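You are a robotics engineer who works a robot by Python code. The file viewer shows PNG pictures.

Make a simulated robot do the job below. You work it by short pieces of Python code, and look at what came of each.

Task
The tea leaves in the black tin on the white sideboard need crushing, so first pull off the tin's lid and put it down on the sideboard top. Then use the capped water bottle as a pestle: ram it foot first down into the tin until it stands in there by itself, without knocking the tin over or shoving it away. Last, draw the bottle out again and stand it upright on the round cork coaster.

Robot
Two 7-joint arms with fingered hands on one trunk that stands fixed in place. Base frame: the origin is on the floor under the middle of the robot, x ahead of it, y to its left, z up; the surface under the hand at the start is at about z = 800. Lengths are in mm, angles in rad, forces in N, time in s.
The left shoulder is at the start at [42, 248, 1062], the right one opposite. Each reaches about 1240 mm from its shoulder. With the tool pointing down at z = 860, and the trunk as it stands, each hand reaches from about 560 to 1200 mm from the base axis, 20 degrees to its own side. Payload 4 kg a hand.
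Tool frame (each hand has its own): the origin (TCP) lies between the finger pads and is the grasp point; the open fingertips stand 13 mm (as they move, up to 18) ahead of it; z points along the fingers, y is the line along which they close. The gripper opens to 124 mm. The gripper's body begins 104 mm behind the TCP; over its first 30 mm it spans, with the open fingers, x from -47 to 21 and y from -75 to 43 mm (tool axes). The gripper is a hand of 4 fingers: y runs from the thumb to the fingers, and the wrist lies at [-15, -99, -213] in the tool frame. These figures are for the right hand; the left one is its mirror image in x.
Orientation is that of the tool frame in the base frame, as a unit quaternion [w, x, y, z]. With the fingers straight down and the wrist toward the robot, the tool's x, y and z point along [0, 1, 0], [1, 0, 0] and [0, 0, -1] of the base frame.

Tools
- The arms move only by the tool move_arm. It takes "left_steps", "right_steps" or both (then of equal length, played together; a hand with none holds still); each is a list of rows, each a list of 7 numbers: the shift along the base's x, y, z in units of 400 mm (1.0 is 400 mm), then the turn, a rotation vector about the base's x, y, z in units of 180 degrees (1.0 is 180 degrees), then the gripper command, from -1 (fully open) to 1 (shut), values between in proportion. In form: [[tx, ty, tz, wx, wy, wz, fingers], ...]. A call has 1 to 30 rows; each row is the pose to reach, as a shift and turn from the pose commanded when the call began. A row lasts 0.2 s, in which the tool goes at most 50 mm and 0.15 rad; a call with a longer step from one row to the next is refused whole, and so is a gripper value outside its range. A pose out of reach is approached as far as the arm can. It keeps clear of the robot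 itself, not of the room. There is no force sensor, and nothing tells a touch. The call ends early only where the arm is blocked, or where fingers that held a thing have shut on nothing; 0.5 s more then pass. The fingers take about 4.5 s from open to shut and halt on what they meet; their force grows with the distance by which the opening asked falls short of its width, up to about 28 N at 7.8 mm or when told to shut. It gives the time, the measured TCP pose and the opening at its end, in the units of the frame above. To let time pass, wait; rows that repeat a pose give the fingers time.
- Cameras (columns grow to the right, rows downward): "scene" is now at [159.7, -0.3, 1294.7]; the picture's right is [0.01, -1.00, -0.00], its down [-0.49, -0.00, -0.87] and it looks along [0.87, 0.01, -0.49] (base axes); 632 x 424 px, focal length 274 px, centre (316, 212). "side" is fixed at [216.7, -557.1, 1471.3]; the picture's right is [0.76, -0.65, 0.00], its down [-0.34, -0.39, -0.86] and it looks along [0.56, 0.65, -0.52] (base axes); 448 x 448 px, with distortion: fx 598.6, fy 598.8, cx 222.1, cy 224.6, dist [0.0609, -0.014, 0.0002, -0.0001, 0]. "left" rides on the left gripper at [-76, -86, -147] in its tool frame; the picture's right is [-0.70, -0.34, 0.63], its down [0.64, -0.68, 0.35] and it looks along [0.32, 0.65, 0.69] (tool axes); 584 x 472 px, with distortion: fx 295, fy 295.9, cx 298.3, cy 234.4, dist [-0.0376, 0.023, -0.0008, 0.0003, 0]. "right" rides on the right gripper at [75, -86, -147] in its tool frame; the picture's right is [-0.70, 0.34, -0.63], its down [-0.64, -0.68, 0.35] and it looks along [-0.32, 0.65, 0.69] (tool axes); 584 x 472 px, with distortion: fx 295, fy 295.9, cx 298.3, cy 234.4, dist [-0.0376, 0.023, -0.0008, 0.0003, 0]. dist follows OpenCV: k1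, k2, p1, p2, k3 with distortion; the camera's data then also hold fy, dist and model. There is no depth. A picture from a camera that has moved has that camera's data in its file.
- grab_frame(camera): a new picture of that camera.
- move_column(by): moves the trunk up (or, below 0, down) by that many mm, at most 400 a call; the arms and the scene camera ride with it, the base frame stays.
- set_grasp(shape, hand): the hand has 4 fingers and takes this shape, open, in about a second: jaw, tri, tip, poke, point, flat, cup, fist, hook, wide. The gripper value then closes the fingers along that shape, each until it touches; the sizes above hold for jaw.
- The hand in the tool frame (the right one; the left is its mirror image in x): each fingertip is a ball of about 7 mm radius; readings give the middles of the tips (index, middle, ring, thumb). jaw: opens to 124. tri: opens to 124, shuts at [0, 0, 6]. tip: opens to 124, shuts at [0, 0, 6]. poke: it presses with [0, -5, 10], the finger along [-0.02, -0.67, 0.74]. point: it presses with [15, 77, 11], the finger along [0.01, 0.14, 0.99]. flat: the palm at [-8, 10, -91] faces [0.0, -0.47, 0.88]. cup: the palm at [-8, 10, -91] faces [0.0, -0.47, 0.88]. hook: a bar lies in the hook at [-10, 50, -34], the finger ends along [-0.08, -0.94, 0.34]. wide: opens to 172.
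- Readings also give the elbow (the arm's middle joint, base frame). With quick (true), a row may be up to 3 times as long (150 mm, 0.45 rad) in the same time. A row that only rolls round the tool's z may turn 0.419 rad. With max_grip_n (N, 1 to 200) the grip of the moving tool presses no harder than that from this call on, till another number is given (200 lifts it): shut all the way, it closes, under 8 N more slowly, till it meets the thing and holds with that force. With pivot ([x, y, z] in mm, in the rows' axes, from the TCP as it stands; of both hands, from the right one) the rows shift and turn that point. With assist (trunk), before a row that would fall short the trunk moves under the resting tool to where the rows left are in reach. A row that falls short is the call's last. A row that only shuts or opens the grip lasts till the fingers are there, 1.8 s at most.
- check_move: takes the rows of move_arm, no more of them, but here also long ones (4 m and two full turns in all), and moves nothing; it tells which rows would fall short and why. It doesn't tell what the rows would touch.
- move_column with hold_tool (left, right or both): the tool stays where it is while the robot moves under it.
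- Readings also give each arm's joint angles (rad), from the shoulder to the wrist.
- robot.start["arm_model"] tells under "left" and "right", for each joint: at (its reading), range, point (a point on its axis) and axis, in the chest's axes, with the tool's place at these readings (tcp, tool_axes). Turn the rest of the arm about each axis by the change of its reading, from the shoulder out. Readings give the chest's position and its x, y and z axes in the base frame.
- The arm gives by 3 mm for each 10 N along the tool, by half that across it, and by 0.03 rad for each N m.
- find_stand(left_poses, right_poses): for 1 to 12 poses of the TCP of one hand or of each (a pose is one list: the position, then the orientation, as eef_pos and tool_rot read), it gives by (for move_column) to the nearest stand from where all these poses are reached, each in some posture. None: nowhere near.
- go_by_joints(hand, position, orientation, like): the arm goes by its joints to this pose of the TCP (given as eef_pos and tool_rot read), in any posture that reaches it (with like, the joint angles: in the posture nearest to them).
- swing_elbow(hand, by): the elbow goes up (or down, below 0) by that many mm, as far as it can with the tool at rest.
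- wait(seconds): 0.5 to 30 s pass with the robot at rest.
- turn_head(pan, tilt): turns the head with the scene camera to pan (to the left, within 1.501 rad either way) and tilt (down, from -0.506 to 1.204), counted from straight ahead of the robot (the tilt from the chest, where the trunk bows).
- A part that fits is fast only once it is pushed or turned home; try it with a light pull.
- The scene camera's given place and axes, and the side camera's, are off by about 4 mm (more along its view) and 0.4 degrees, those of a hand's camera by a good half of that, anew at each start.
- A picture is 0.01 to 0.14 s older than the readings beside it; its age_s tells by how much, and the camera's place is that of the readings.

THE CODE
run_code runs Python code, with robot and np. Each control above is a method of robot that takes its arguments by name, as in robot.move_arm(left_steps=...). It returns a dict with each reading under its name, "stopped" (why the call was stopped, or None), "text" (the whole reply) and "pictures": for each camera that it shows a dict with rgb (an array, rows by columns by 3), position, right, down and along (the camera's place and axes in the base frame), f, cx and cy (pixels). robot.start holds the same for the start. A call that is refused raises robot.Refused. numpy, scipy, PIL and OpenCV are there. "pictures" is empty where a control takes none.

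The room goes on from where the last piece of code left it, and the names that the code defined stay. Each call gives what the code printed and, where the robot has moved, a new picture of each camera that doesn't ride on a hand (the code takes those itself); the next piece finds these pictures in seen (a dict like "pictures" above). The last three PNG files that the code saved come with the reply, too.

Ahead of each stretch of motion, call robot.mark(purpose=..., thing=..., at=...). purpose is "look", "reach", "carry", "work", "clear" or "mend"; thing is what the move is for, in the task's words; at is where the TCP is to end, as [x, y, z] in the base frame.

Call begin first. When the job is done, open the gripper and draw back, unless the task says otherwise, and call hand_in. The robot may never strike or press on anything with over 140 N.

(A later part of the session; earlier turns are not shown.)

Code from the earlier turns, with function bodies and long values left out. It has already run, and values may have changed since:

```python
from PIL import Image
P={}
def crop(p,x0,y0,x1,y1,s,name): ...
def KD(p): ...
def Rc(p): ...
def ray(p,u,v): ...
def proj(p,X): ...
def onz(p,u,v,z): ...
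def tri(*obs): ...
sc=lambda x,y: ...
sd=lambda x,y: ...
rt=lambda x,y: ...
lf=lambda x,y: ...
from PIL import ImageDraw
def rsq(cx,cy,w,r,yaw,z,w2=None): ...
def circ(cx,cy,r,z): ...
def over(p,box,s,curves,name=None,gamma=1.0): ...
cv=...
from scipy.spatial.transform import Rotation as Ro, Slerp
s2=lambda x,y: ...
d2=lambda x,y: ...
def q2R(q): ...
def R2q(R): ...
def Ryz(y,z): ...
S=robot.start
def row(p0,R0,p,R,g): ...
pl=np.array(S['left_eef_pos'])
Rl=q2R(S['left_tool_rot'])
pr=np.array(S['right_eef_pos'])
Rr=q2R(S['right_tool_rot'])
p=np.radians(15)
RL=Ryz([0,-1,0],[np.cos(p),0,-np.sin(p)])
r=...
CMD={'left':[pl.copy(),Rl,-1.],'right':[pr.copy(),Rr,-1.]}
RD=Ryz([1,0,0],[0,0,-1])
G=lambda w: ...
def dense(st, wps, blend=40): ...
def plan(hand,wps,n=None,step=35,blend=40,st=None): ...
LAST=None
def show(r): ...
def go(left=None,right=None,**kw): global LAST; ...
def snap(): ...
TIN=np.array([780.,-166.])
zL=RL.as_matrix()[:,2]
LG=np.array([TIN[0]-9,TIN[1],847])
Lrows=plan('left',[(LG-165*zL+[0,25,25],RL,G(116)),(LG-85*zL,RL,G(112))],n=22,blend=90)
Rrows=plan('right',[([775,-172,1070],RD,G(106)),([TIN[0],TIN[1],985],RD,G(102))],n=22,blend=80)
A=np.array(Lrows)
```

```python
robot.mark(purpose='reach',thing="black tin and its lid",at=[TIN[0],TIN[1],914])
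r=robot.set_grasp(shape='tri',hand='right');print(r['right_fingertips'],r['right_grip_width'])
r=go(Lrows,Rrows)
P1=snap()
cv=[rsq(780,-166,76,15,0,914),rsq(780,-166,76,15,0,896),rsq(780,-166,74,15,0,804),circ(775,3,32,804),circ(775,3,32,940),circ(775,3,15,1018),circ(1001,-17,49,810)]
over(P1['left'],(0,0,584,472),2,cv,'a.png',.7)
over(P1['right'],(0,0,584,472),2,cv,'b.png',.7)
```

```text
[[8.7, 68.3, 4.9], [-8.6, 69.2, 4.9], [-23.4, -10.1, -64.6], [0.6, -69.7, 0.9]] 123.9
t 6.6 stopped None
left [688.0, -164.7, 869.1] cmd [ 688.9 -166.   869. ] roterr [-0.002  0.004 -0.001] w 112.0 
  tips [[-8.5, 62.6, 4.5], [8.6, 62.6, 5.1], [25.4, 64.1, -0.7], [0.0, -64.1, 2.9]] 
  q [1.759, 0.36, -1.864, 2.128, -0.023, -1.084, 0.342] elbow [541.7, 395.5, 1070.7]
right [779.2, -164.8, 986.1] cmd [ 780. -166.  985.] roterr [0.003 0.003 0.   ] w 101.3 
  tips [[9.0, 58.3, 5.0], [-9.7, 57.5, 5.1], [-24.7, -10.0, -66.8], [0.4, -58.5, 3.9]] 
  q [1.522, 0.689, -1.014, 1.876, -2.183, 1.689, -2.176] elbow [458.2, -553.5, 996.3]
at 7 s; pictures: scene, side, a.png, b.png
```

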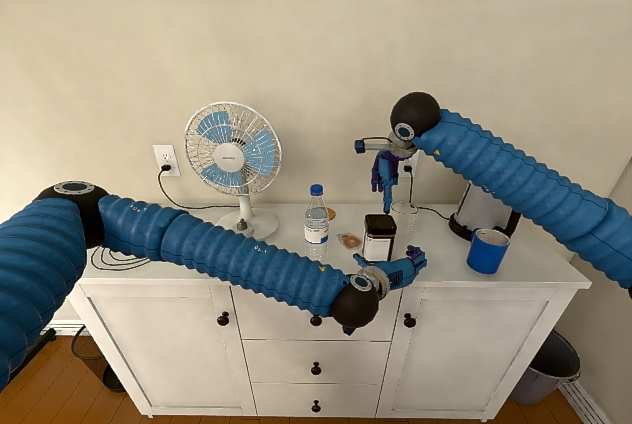

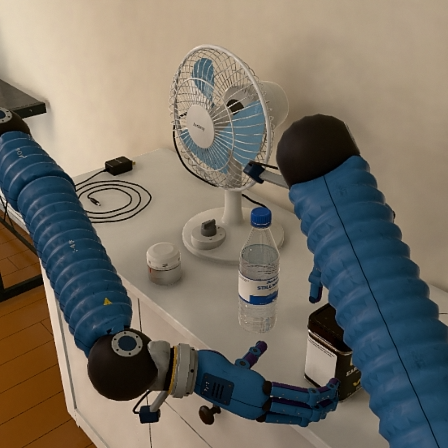

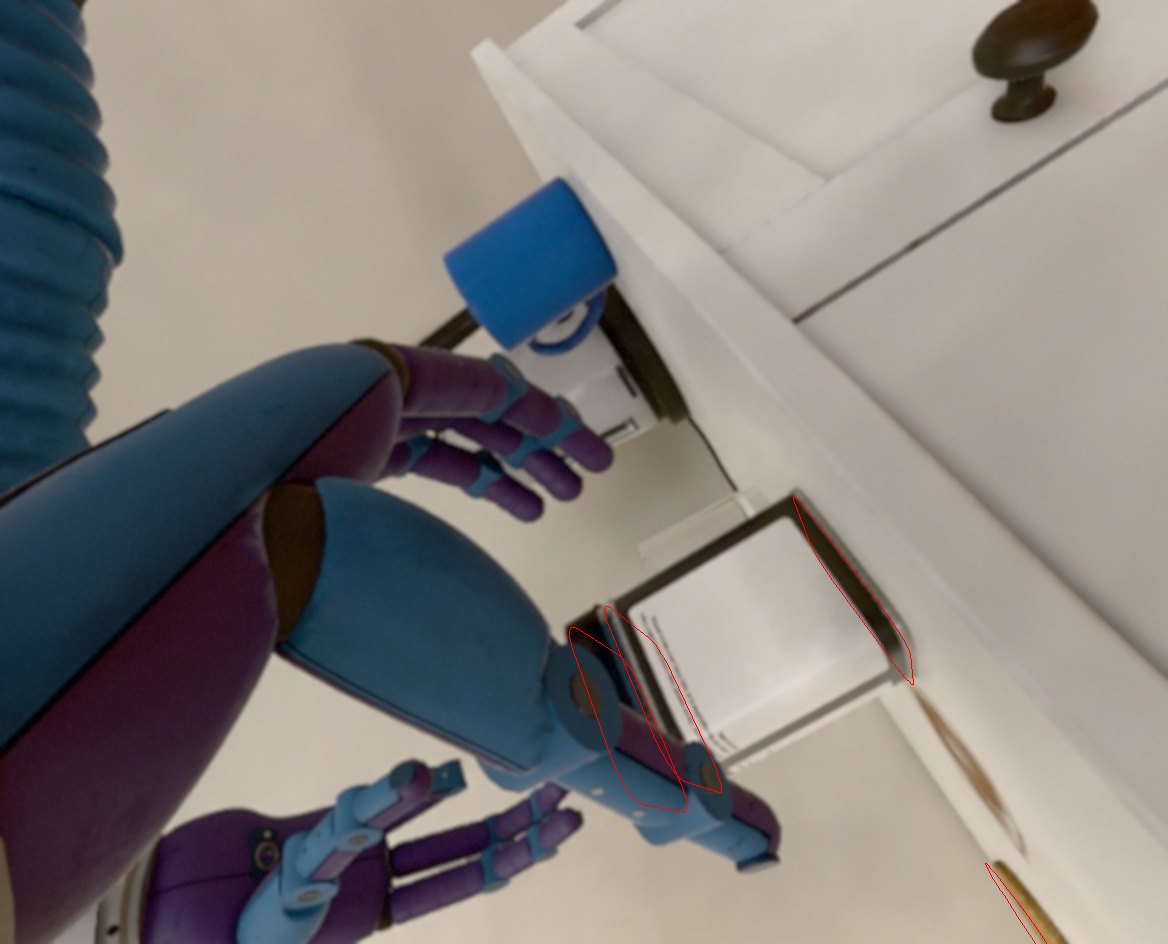

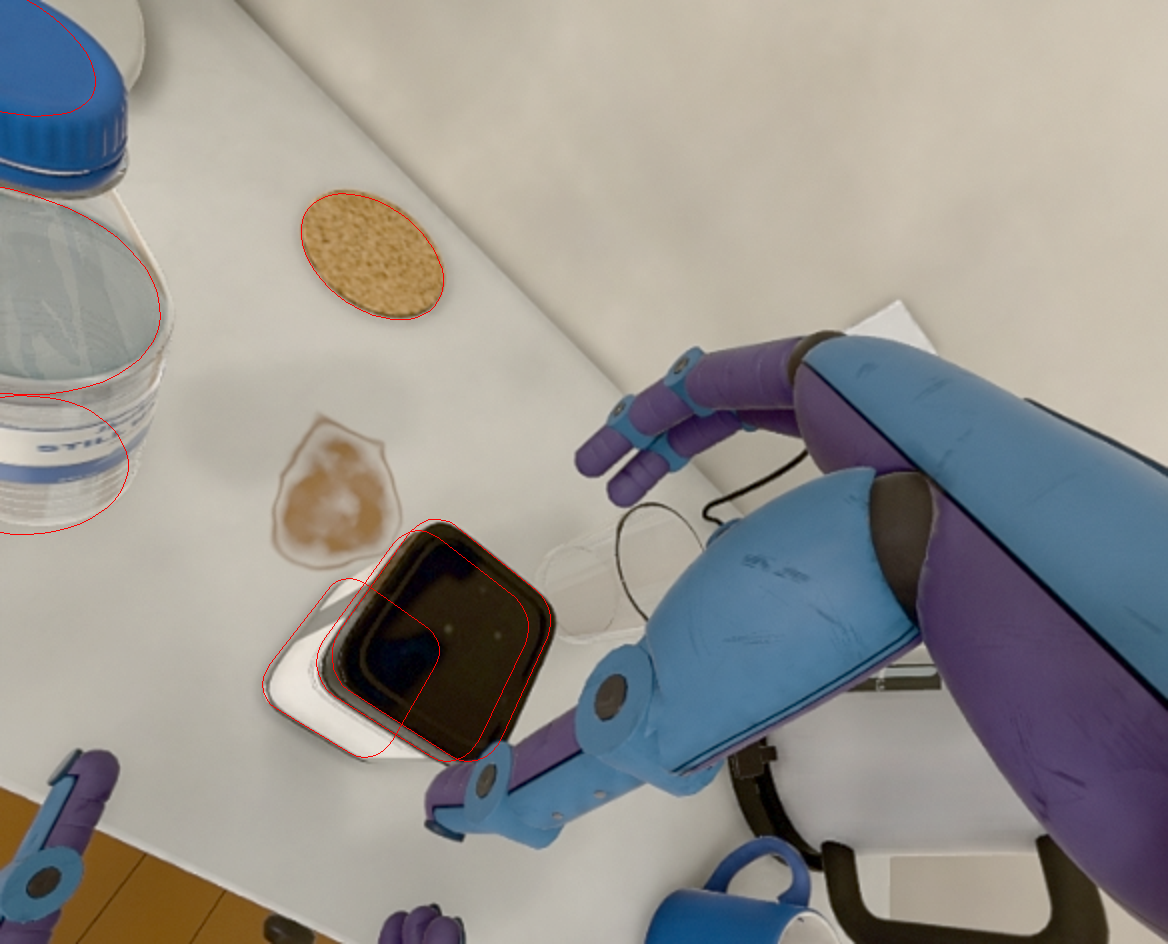

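```python
tx,ty=780,-167.5
cv=[rsq(tx,ty,76,15,0,914),rsq(tx,ty,76,15,0,897),rsq(tx,ty,75,15,0,803),circ(775,1,32,804),circ(775,1,32,940),circ(775,1,15,1017),circ(775,1,15,1000)]
over(P1['left'],(260,220,480,420),5,cv,'a.png',.6)
over(P1['right'],(110,240,300,400),6,cv,'b.png',.5)
over(P1['right'],(0,0,150,280),4,cv,'c.png',1)
```

```text
at 7 s; pictures: a.png, b.png, c.png
```

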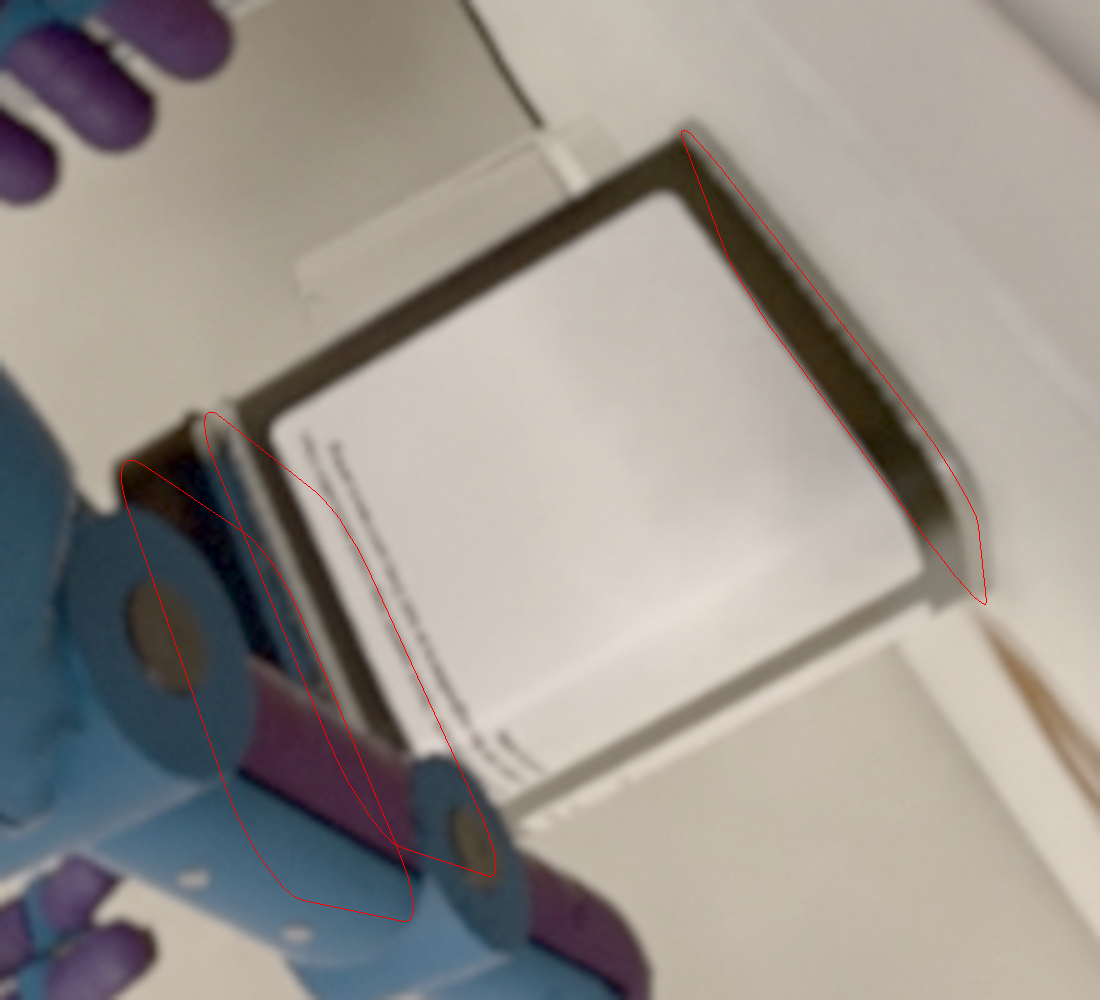

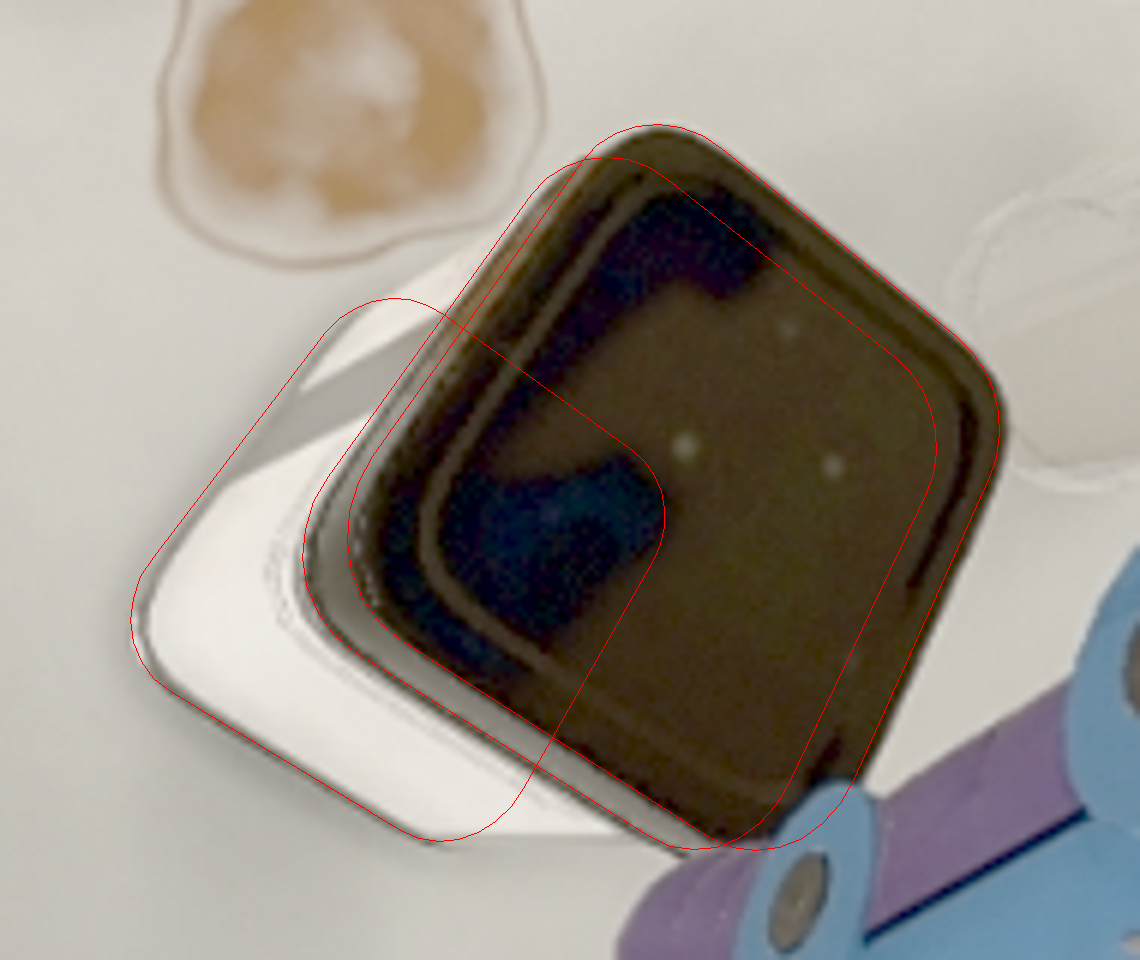

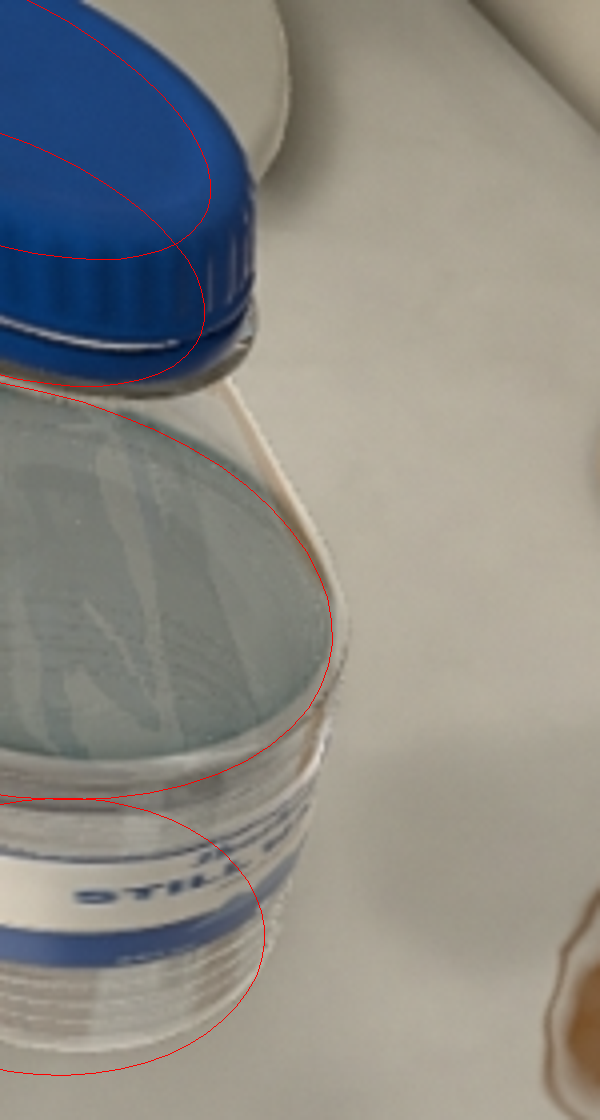

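```python
for h in CMD: CMD[h][0]=CMD[h][0]+0.7*(np.array(LAST[h+'_eef_pos'])-CMD[h][0])
TIN=np.array([780.,-167.5])
LG=np.array([TIN[0]-7,TIN[1],847])
robot.mark(purpose='reach',thing="black tin and its lid",at=[TIN[0],TIN[1],911.5])
Lrows=plan('left',[(LG,RL,G(100))],n=7)
Rrows=plan('right',[([TIN[0],TIN[1],911.5],RD,G(94))],n=7)
Lrows+= [Lrows[-1][:6]+[1.]]; Rrows+=[Rrows[-1]]
print(robot.check_move(left_steps=Lrows,right_steps=Rrows)['text'])
r=go(Lrows,Rrows)
P2=snap()
cv=[rsq(tx,ty,76,15,0,914),rsq(tx,ty,76,15,0,897),rsq(tx,ty,75,15,0,803)]
over(P2['left'],(0,0,584,472),2,cv,'a.png',.7)
over(P2['right'],(0,0,584,472),2,cv,'b.png',.7)
```

```text
every row is in reach
left fingertips at the last pose, as now bent (base frame): [[776.0, -229.0, 839.0], [780.0, -229.0, 855.0], [779.0, -230.0, 872.0], [776.0, -102.0, 847.0]]
right fingertips at the last pose, as now bent (base frame): [[837.0, -158.0, 907.0], [837.0, -176.0, 907.0], [769.0, -191.0, 979.0], [720.0, -167.0, 908.0]]
t 10.0 stopped None
left [771.9, -167.7, 846.9] cmd [ 773.  -167.5  847. ] roterr [-0.002  0.004 -0.001] w 83.1 
  tips [[-8.1, 44.7, 4.7], [9.1, 46.1, 4.8], [25.9, 45.4, -0.2], [-0.3, -44.4, 7.7]] 
  q [1.737, 0.353, -1.869, 1.941, -0.052, -0.909, 0.356] elbow [543.2, 397.1, 1058.8]
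right [780.0, -166.2, 911.7] cmd [ 780.  -167.5  911.5] roterr [0.003 0.003 0.   ] w 94.6 
  tips [[7.9, 54.4, 5.3], [-8.6, 54.9, 5.1], [-24.7, -10.0, -66.8], [-0.6, -55.2, 3.8]] 
  q [1.435, 0.719, -1.058, 1.906, -2.253, 1.607, -2.152] elbow [440.7, -565.7, 959.5]
at 10 s; pictures: scene, side, a.png, b.png
```

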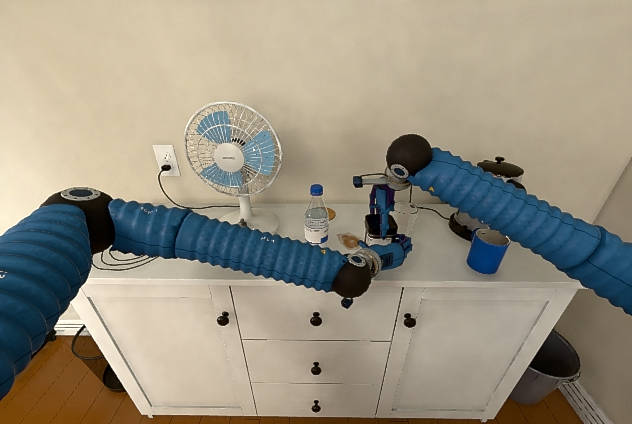

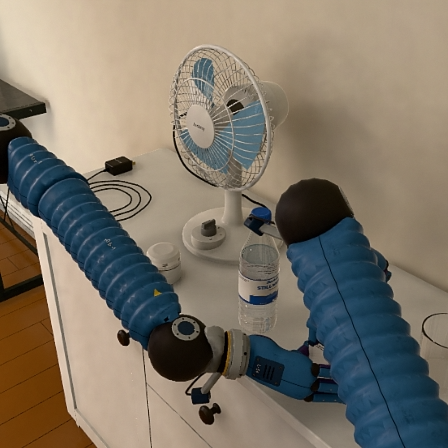

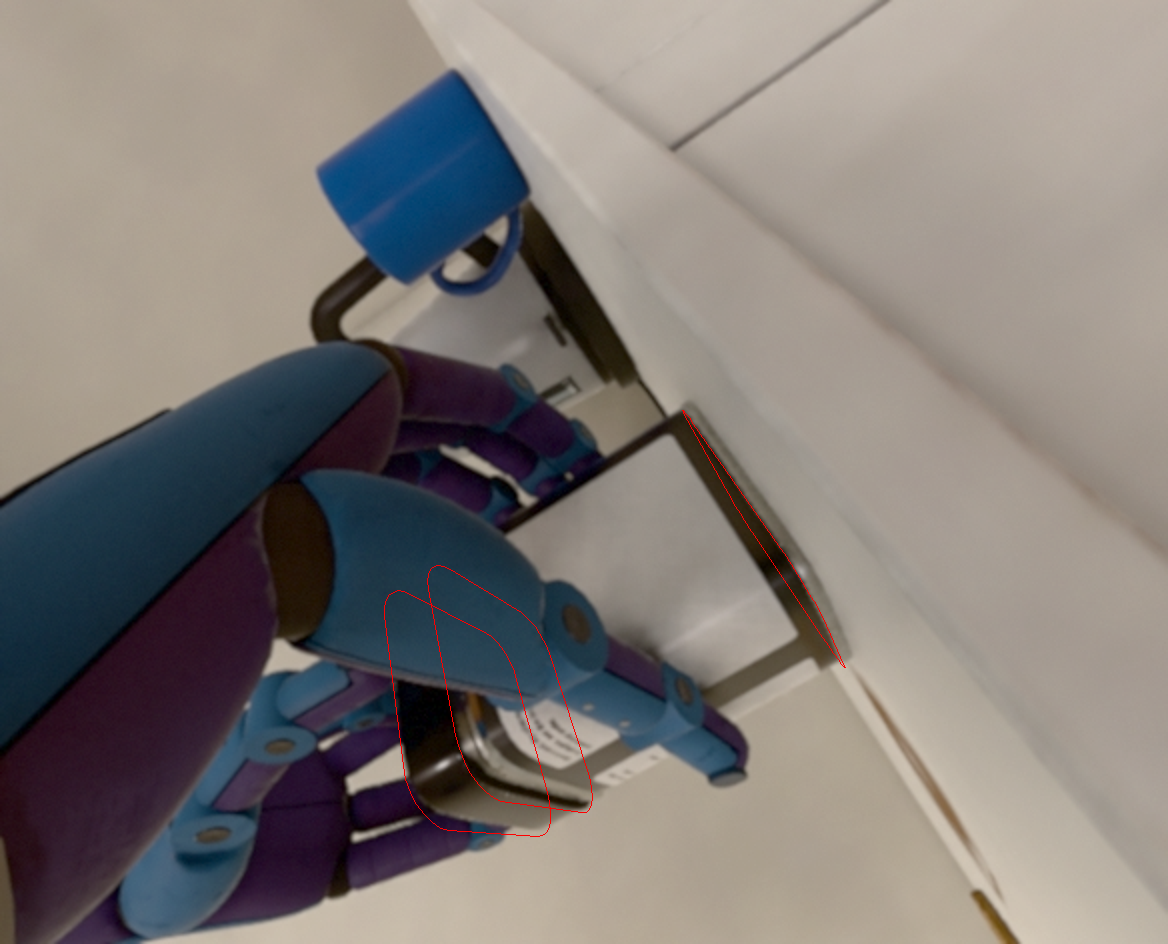

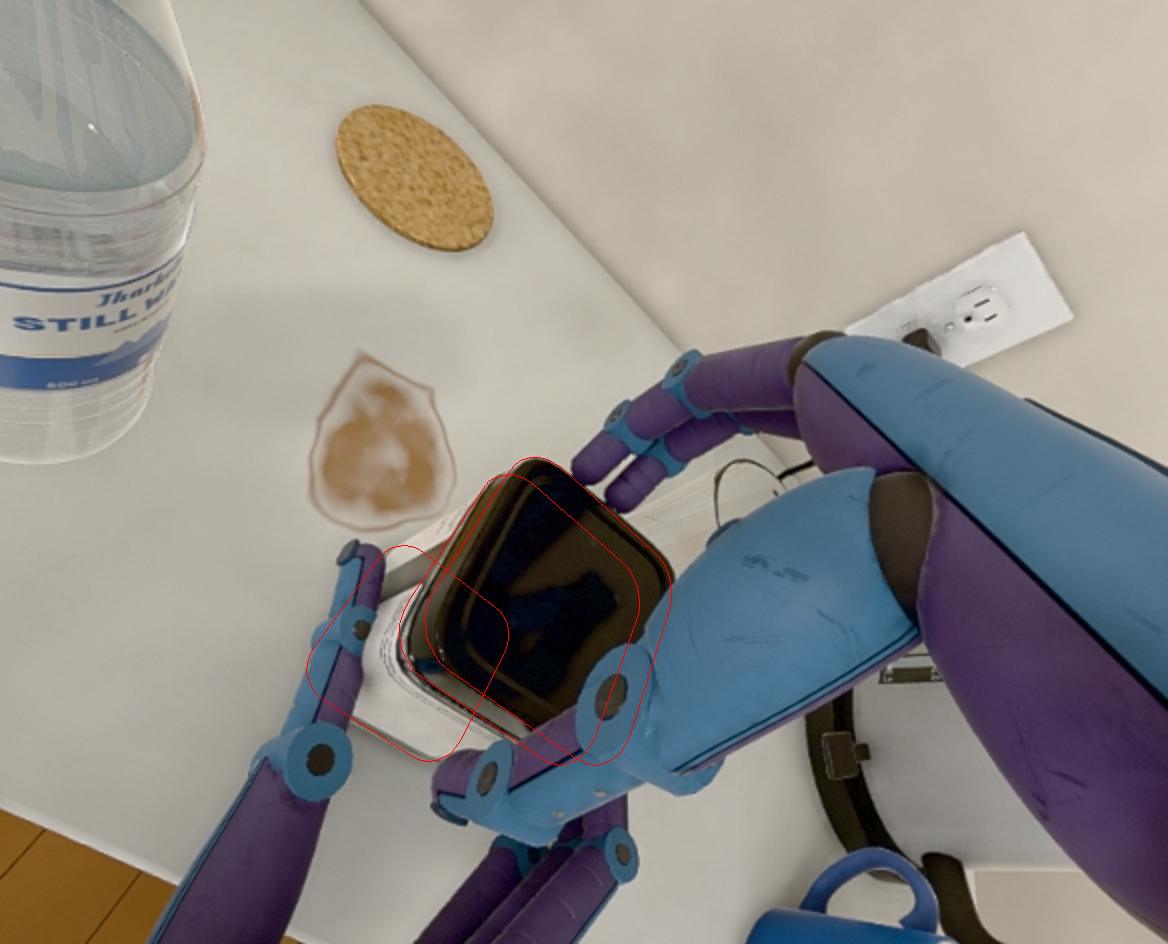

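```python
robot.mark(purpose='reach',thing="the tin's lid",at=[TIN[0],TIN[1],911.5])
r=go(right=[[0,0,0,0,0,0,1.]])
r=robot.grab_frame(camera='right');print(r['text'])
P2=snap()
over(P2['left'],(0,0,584,472),2,cv,'a.png',.7)
over(P2['right'],(0,0,584,472),2,cv,'b.png',.7)
```

```text
t 11.5 stopped None
left [771.9, -167.8, 847.3] cmd [ 773.  -167.5  847. ] roterr [-0.002  0.002 -0.001] w 83.1 
  tips [[-8.1, 44.7, 4.7], [9.0, 44.7, 5.0], [25.9, 45.4, -0.2], [-0.2, -42.2, 9.1]] 
  q [1.735, 0.353, -1.869, 1.941, -0.054, -0.909, 0.356] elbow [543.2, 397.1, 1058.8]
right [779.8, -166.0, 913.9] cmd [ 780.  -167.5  911.5] roterr [0.001 0.007 0.   ] w 83.2 
  tips [[8.6, 44.8, 5.0], [-9.6, 46.4, 4.0], [-23.9, -10.0, -73.1], [-0.5, -49.1, 5.1]] 
  q [1.436, 0.717, -1.056, 1.902, -2.248, 1.611, -2.152] elbow [444.6, -568.6, 962.0]
taken
at 11 s; pictures: scene, side, a.png, b.png
```

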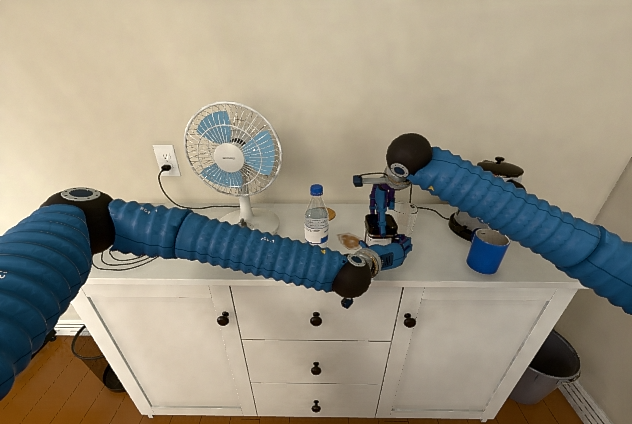

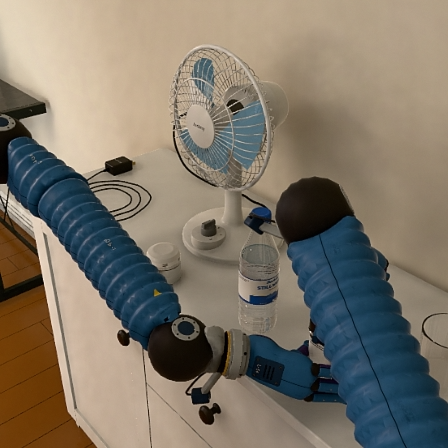

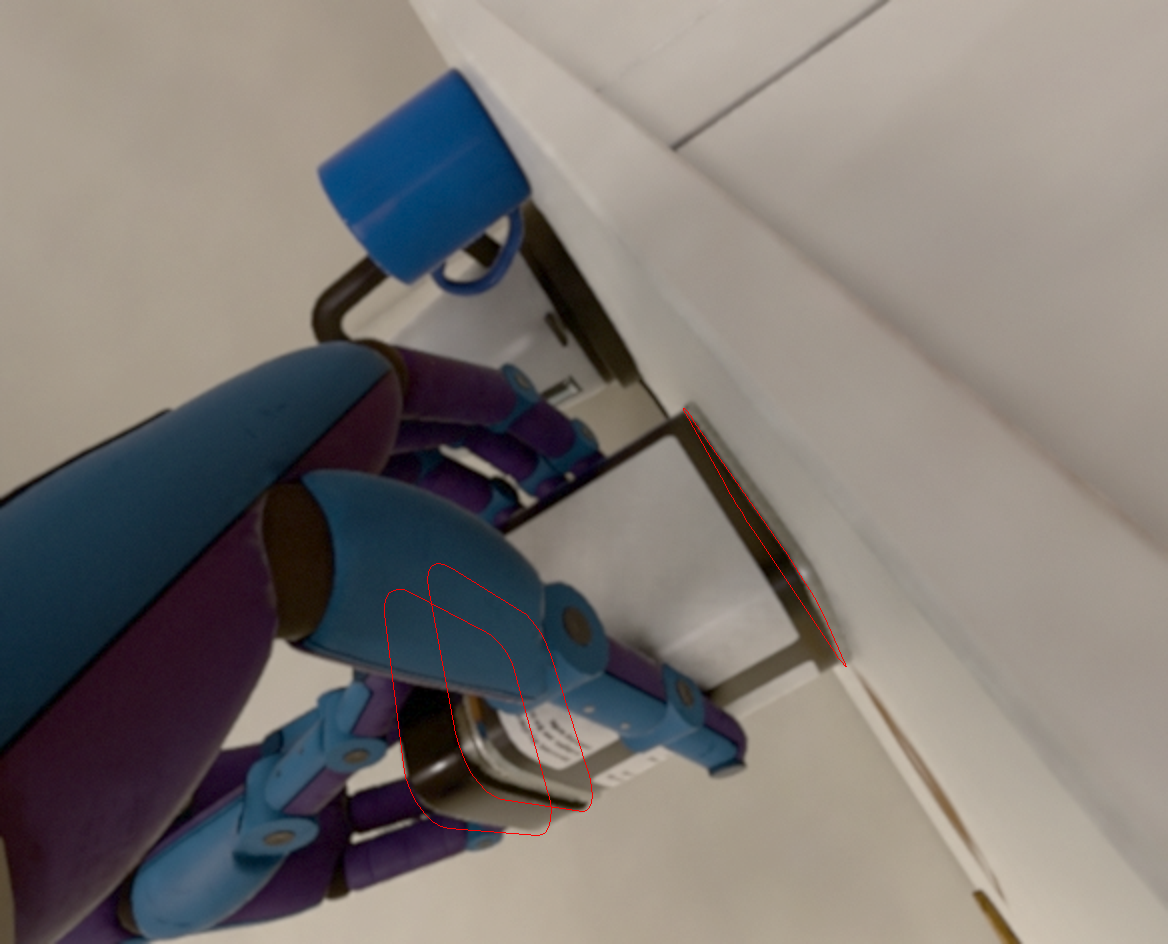

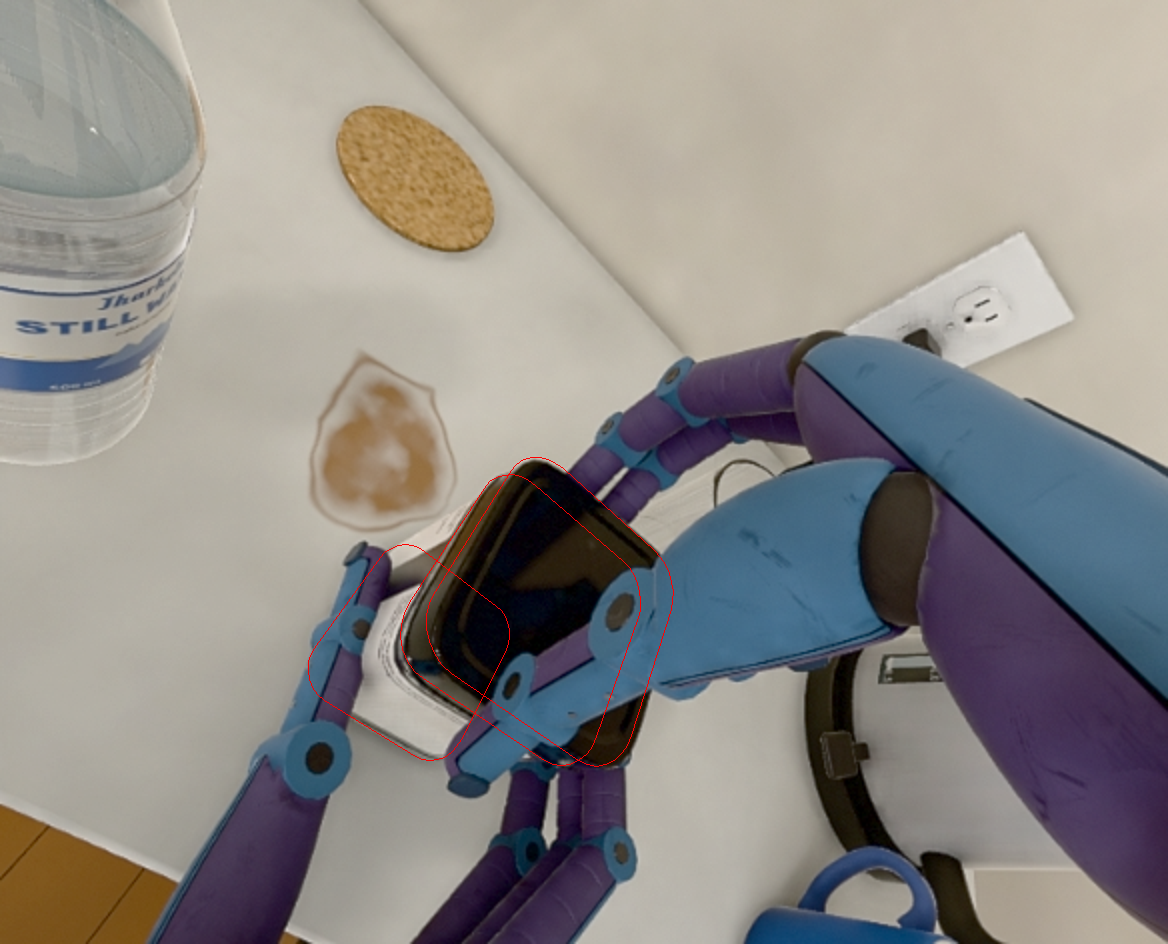

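```python
def ony(p,u,v,y):
    o,d=ray(p,u,v); return o+d*(y-o[1])/d[1]
for uv,dy in [((620,609),11),((512,685),8),((468,786),7)]:
    print(ony(P2['right'],uv[0]/2-.5,uv[1]/2-.5,-166+dy).round(1))
for uv,dy in [((277,838),11),((355,757),8)]:
    print(ony(P2['left'],uv[0]/2-.5,uv[1]/2-.5,-166+dy).round(1))
over(P2['right'],(190,220,380,410),6,[],'a.png',.6)
over(P2['left'],(100,300,300,472),6,[],'b.png',.6)
```

```text
[ 759.  -155.   960.5]
[ 745.8 -158.   921.3]
[ 720.7 -159.   921. ]
[ 764.  -155.   981.6]
[ 750.3 -158.   936.8]
at 11 s; pictures: a.png, b.png
```

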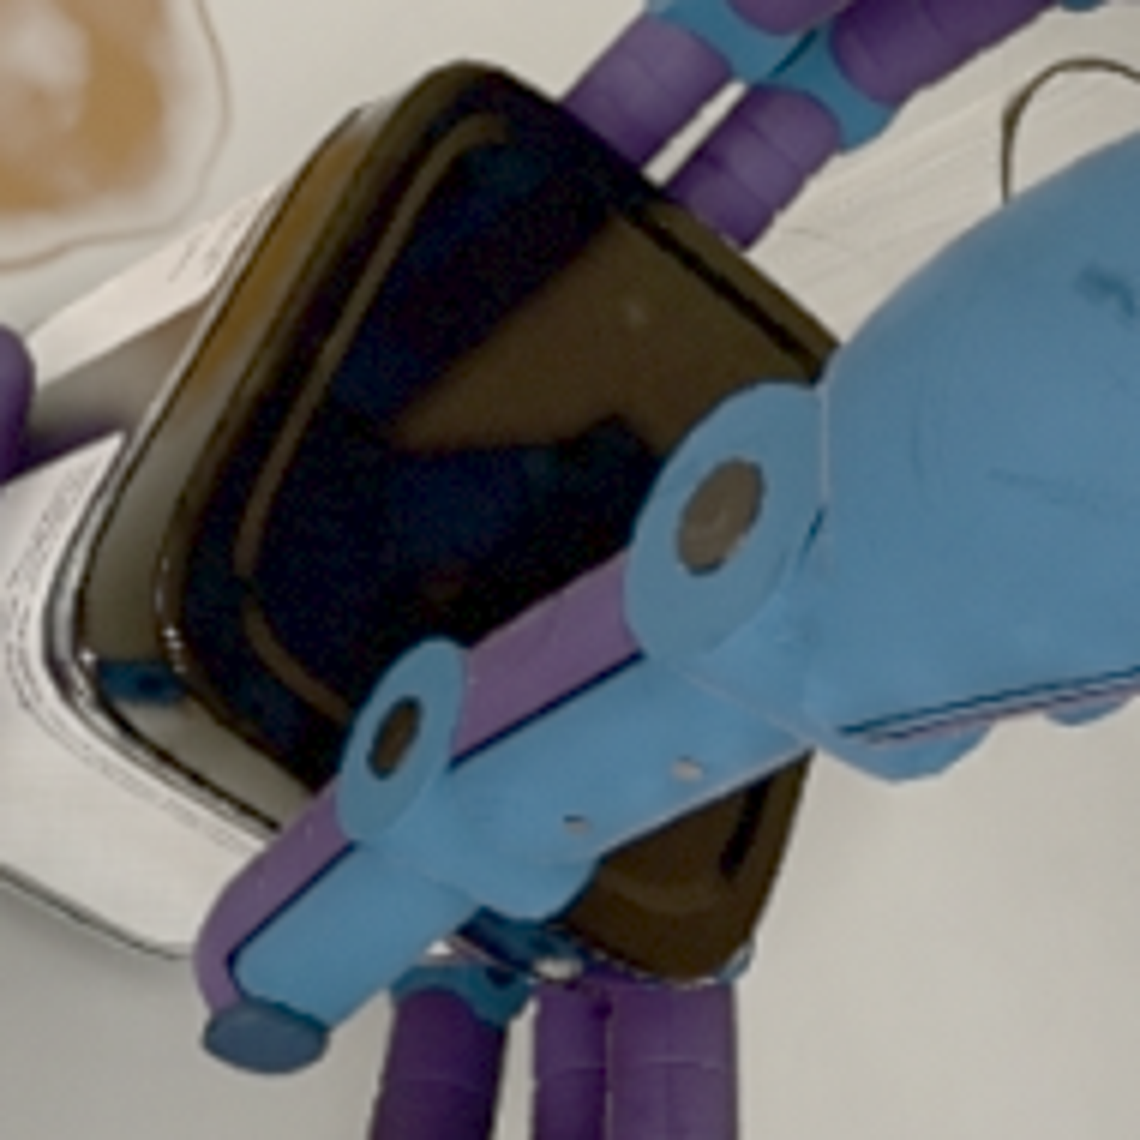

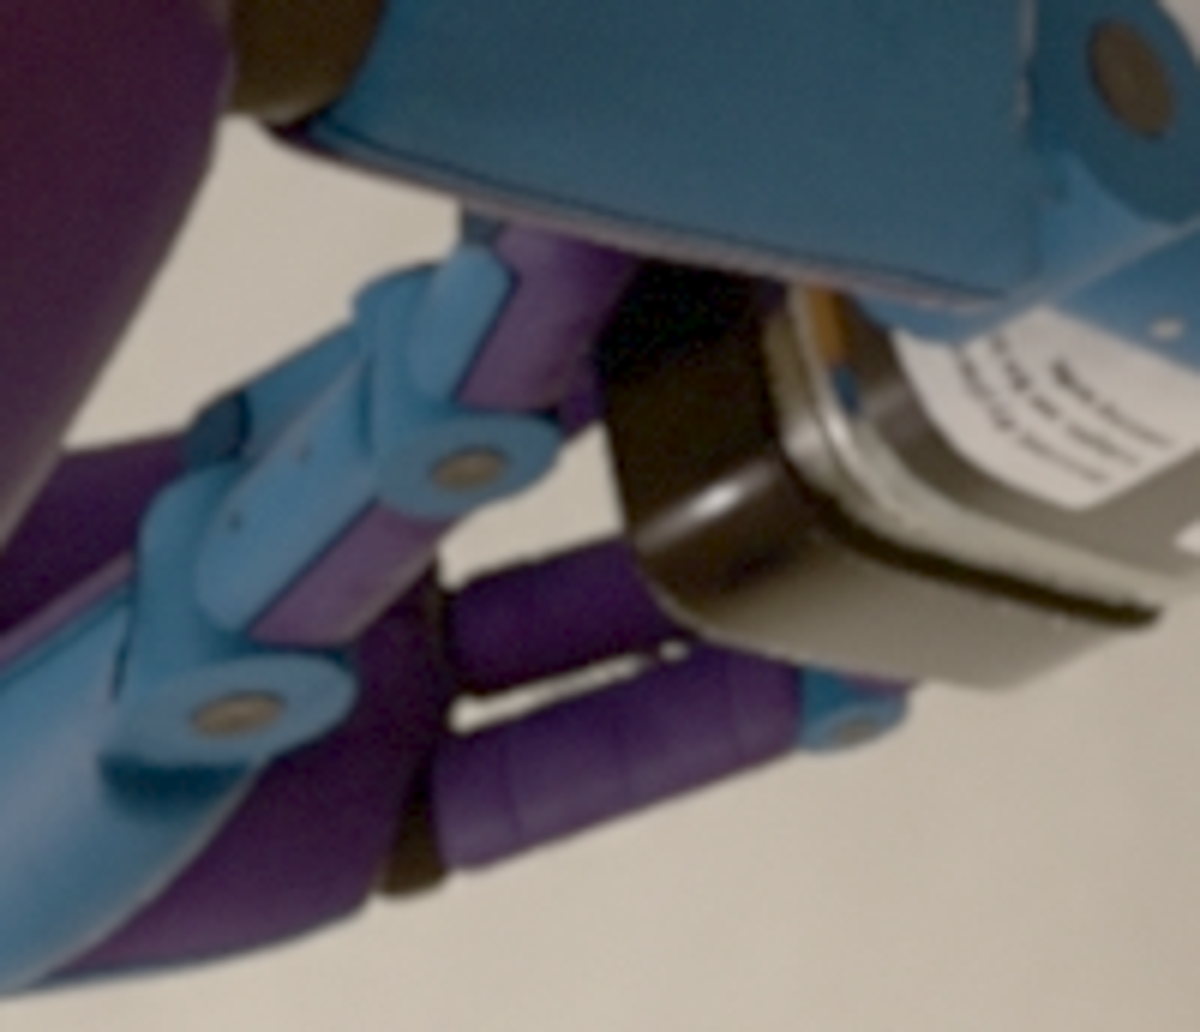

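```python
robot.mark(purpose='work',thing="the tin's lid",at=[TIN[0],TIN[1],926])
r=go(right=[[0,0,z/400,0,0,0,1.] for z in (2,4,6,8,10,12,14)])
P3=snap()
over(P3['left'],(0,0,584,472),2,cv,'a.png',.7)
over(P3['right'],(0,0,584,472),2,cv,'b.png',.7)
```

```text
t 13.4 stopped None
left [770.9, -166.7, 847.9] cmd [ 773.  -167.5  847. ] roterr [-0.012 -0.004 -0.004] w 81.1 
  tips [[-7.1, 43.3, 5.4], [11.0, 44.4, 5.1], [25.0, 45.0, -0.2], [-0.1, -44.5, 8.8]] 
  q [1.73, 0.354, -1.864, 1.941, -0.07, -0.909, 0.361] elbow [540.3, 395.4, 1053.8]
right [780.9, -167.1, 935.1] cmd [ 780.  -167.5  925.5] roterr [0.003 0.003 0.   ] w 38.9 
  tips [[8.2, 26.2, 2.8], [-9.4, 28.8, 3.4], [-25.0, -5.8, -80.1], [0.3, -12.3, 8.7]] 
  q [1.456, 0.709, -1.035, 1.89, -2.232, 1.63, -2.168] elbow [447.0, -562.0, 971.8]
at 13 s; pictures: scene, side, a.png, b.png
```

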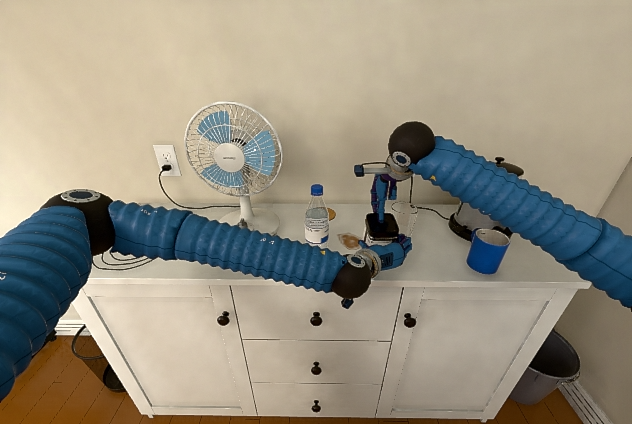

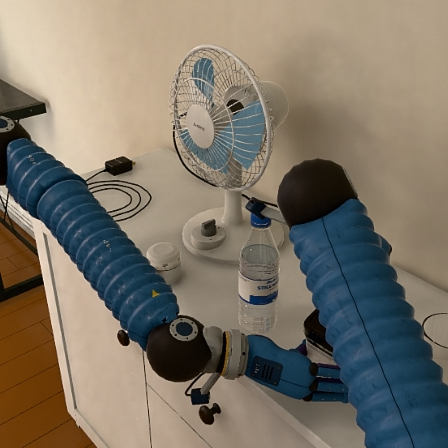

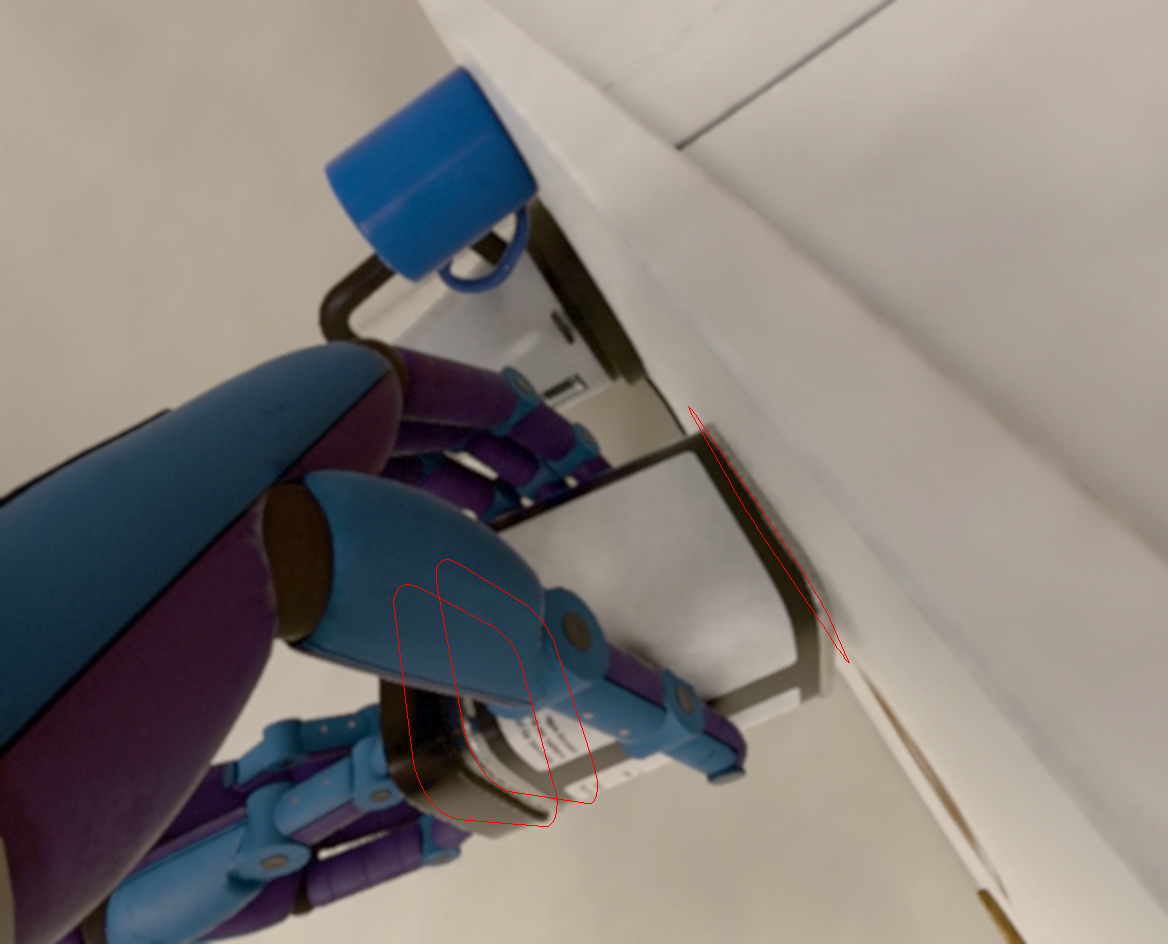

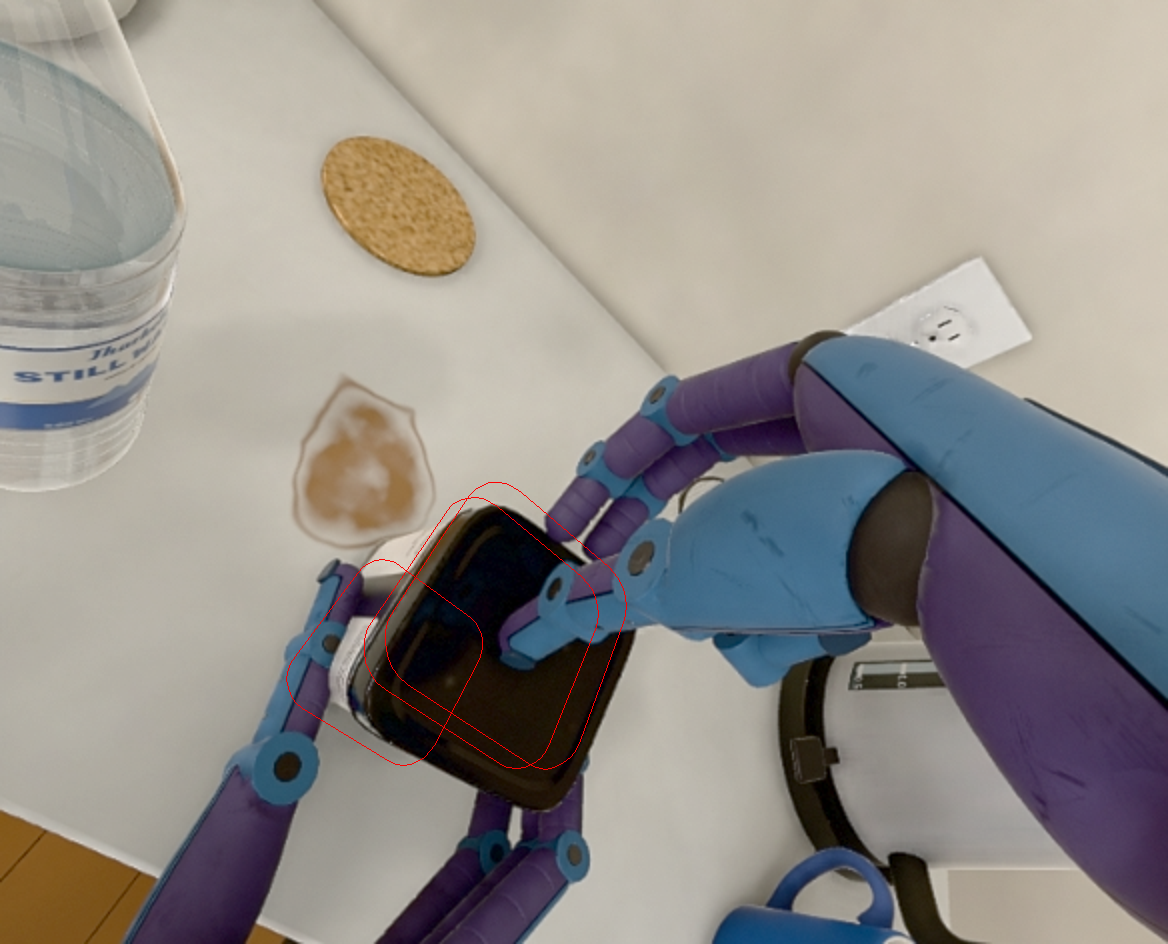

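```python
def tinmodel(c,rv,lid=True):
    R=Ro.from_rotvec(rv)
    cs=[rsq(0,0,76,15,0,111),rsq(0,0,76,15,0,94),rsq(0,0,75,15,0,0)]
    return [R.apply(k-[0,0,55])+c for k in cs]
cv3=tinmodel(np.array([777,-168,865]),[0.05,-0.22,0])
over(P3['left'],(150,180,450,450),4,cv3,'a.png',.6)
over(P3['right'],(130,190,380,420),5,cv3,'b.png',.6)
over(P3['scene'],(340,160,430,280),8,cv3,'c.png',.6)
print(LAST['text'])
```

```text
t: 13.4
left_eef_pos: [770.9, -166.7, 847.9]
left_tool_rot: [0.006, 0.792, 0.002, 0.61]
left_grip_width: 81.1
left_shape: jaw
left_fingertips: [[-7.1, 43.3, 5.4], [11.0, 44.4, 5.1], [25.0, 45.0, -0.2], [-0.1, -44.5, 8.8]]
left_joint angles: [1.73, 0.354, -1.864, 1.941, -0.07, -0.909, 0.361]
left_elbow: [540.3, 395.4, 1053.8]
right_eef_pos: [780.9, -167.1, 935.1]
right_tool_rot: [-0.002, 0.707, 0.707, 0.0]
right_grip_width: 38.9
right_shape: tri
right_fingertips: [[8.2, 26.2, 2.8], [-9.4, 28.8, 3.4], [-25.0, -5.8, -80.1], [0.3, -12.3, 8.7]]
right_joint angles: [1.456, 0.709, -1.035, 1.89, -2.232, 1.63, -2.168]
right_elbow: [447.0, -562.0, 971.8]
right joints allow a turn about the tool's z of: [5.411, -0.698]
trunk travel left (down, up): [-225.0, 253.0]
chest position: [6.9, -1.6, 1066.2]
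chest axes: [[0.9876, 0.0003, -0.1569], [-0.0001, 1.0, 0.0009], [0.1569, -0.0009, 0.9876]]
head pan, tilt: [0.009, 0.358]
at 13 s; pictures: a.png, b.png, c.png
```

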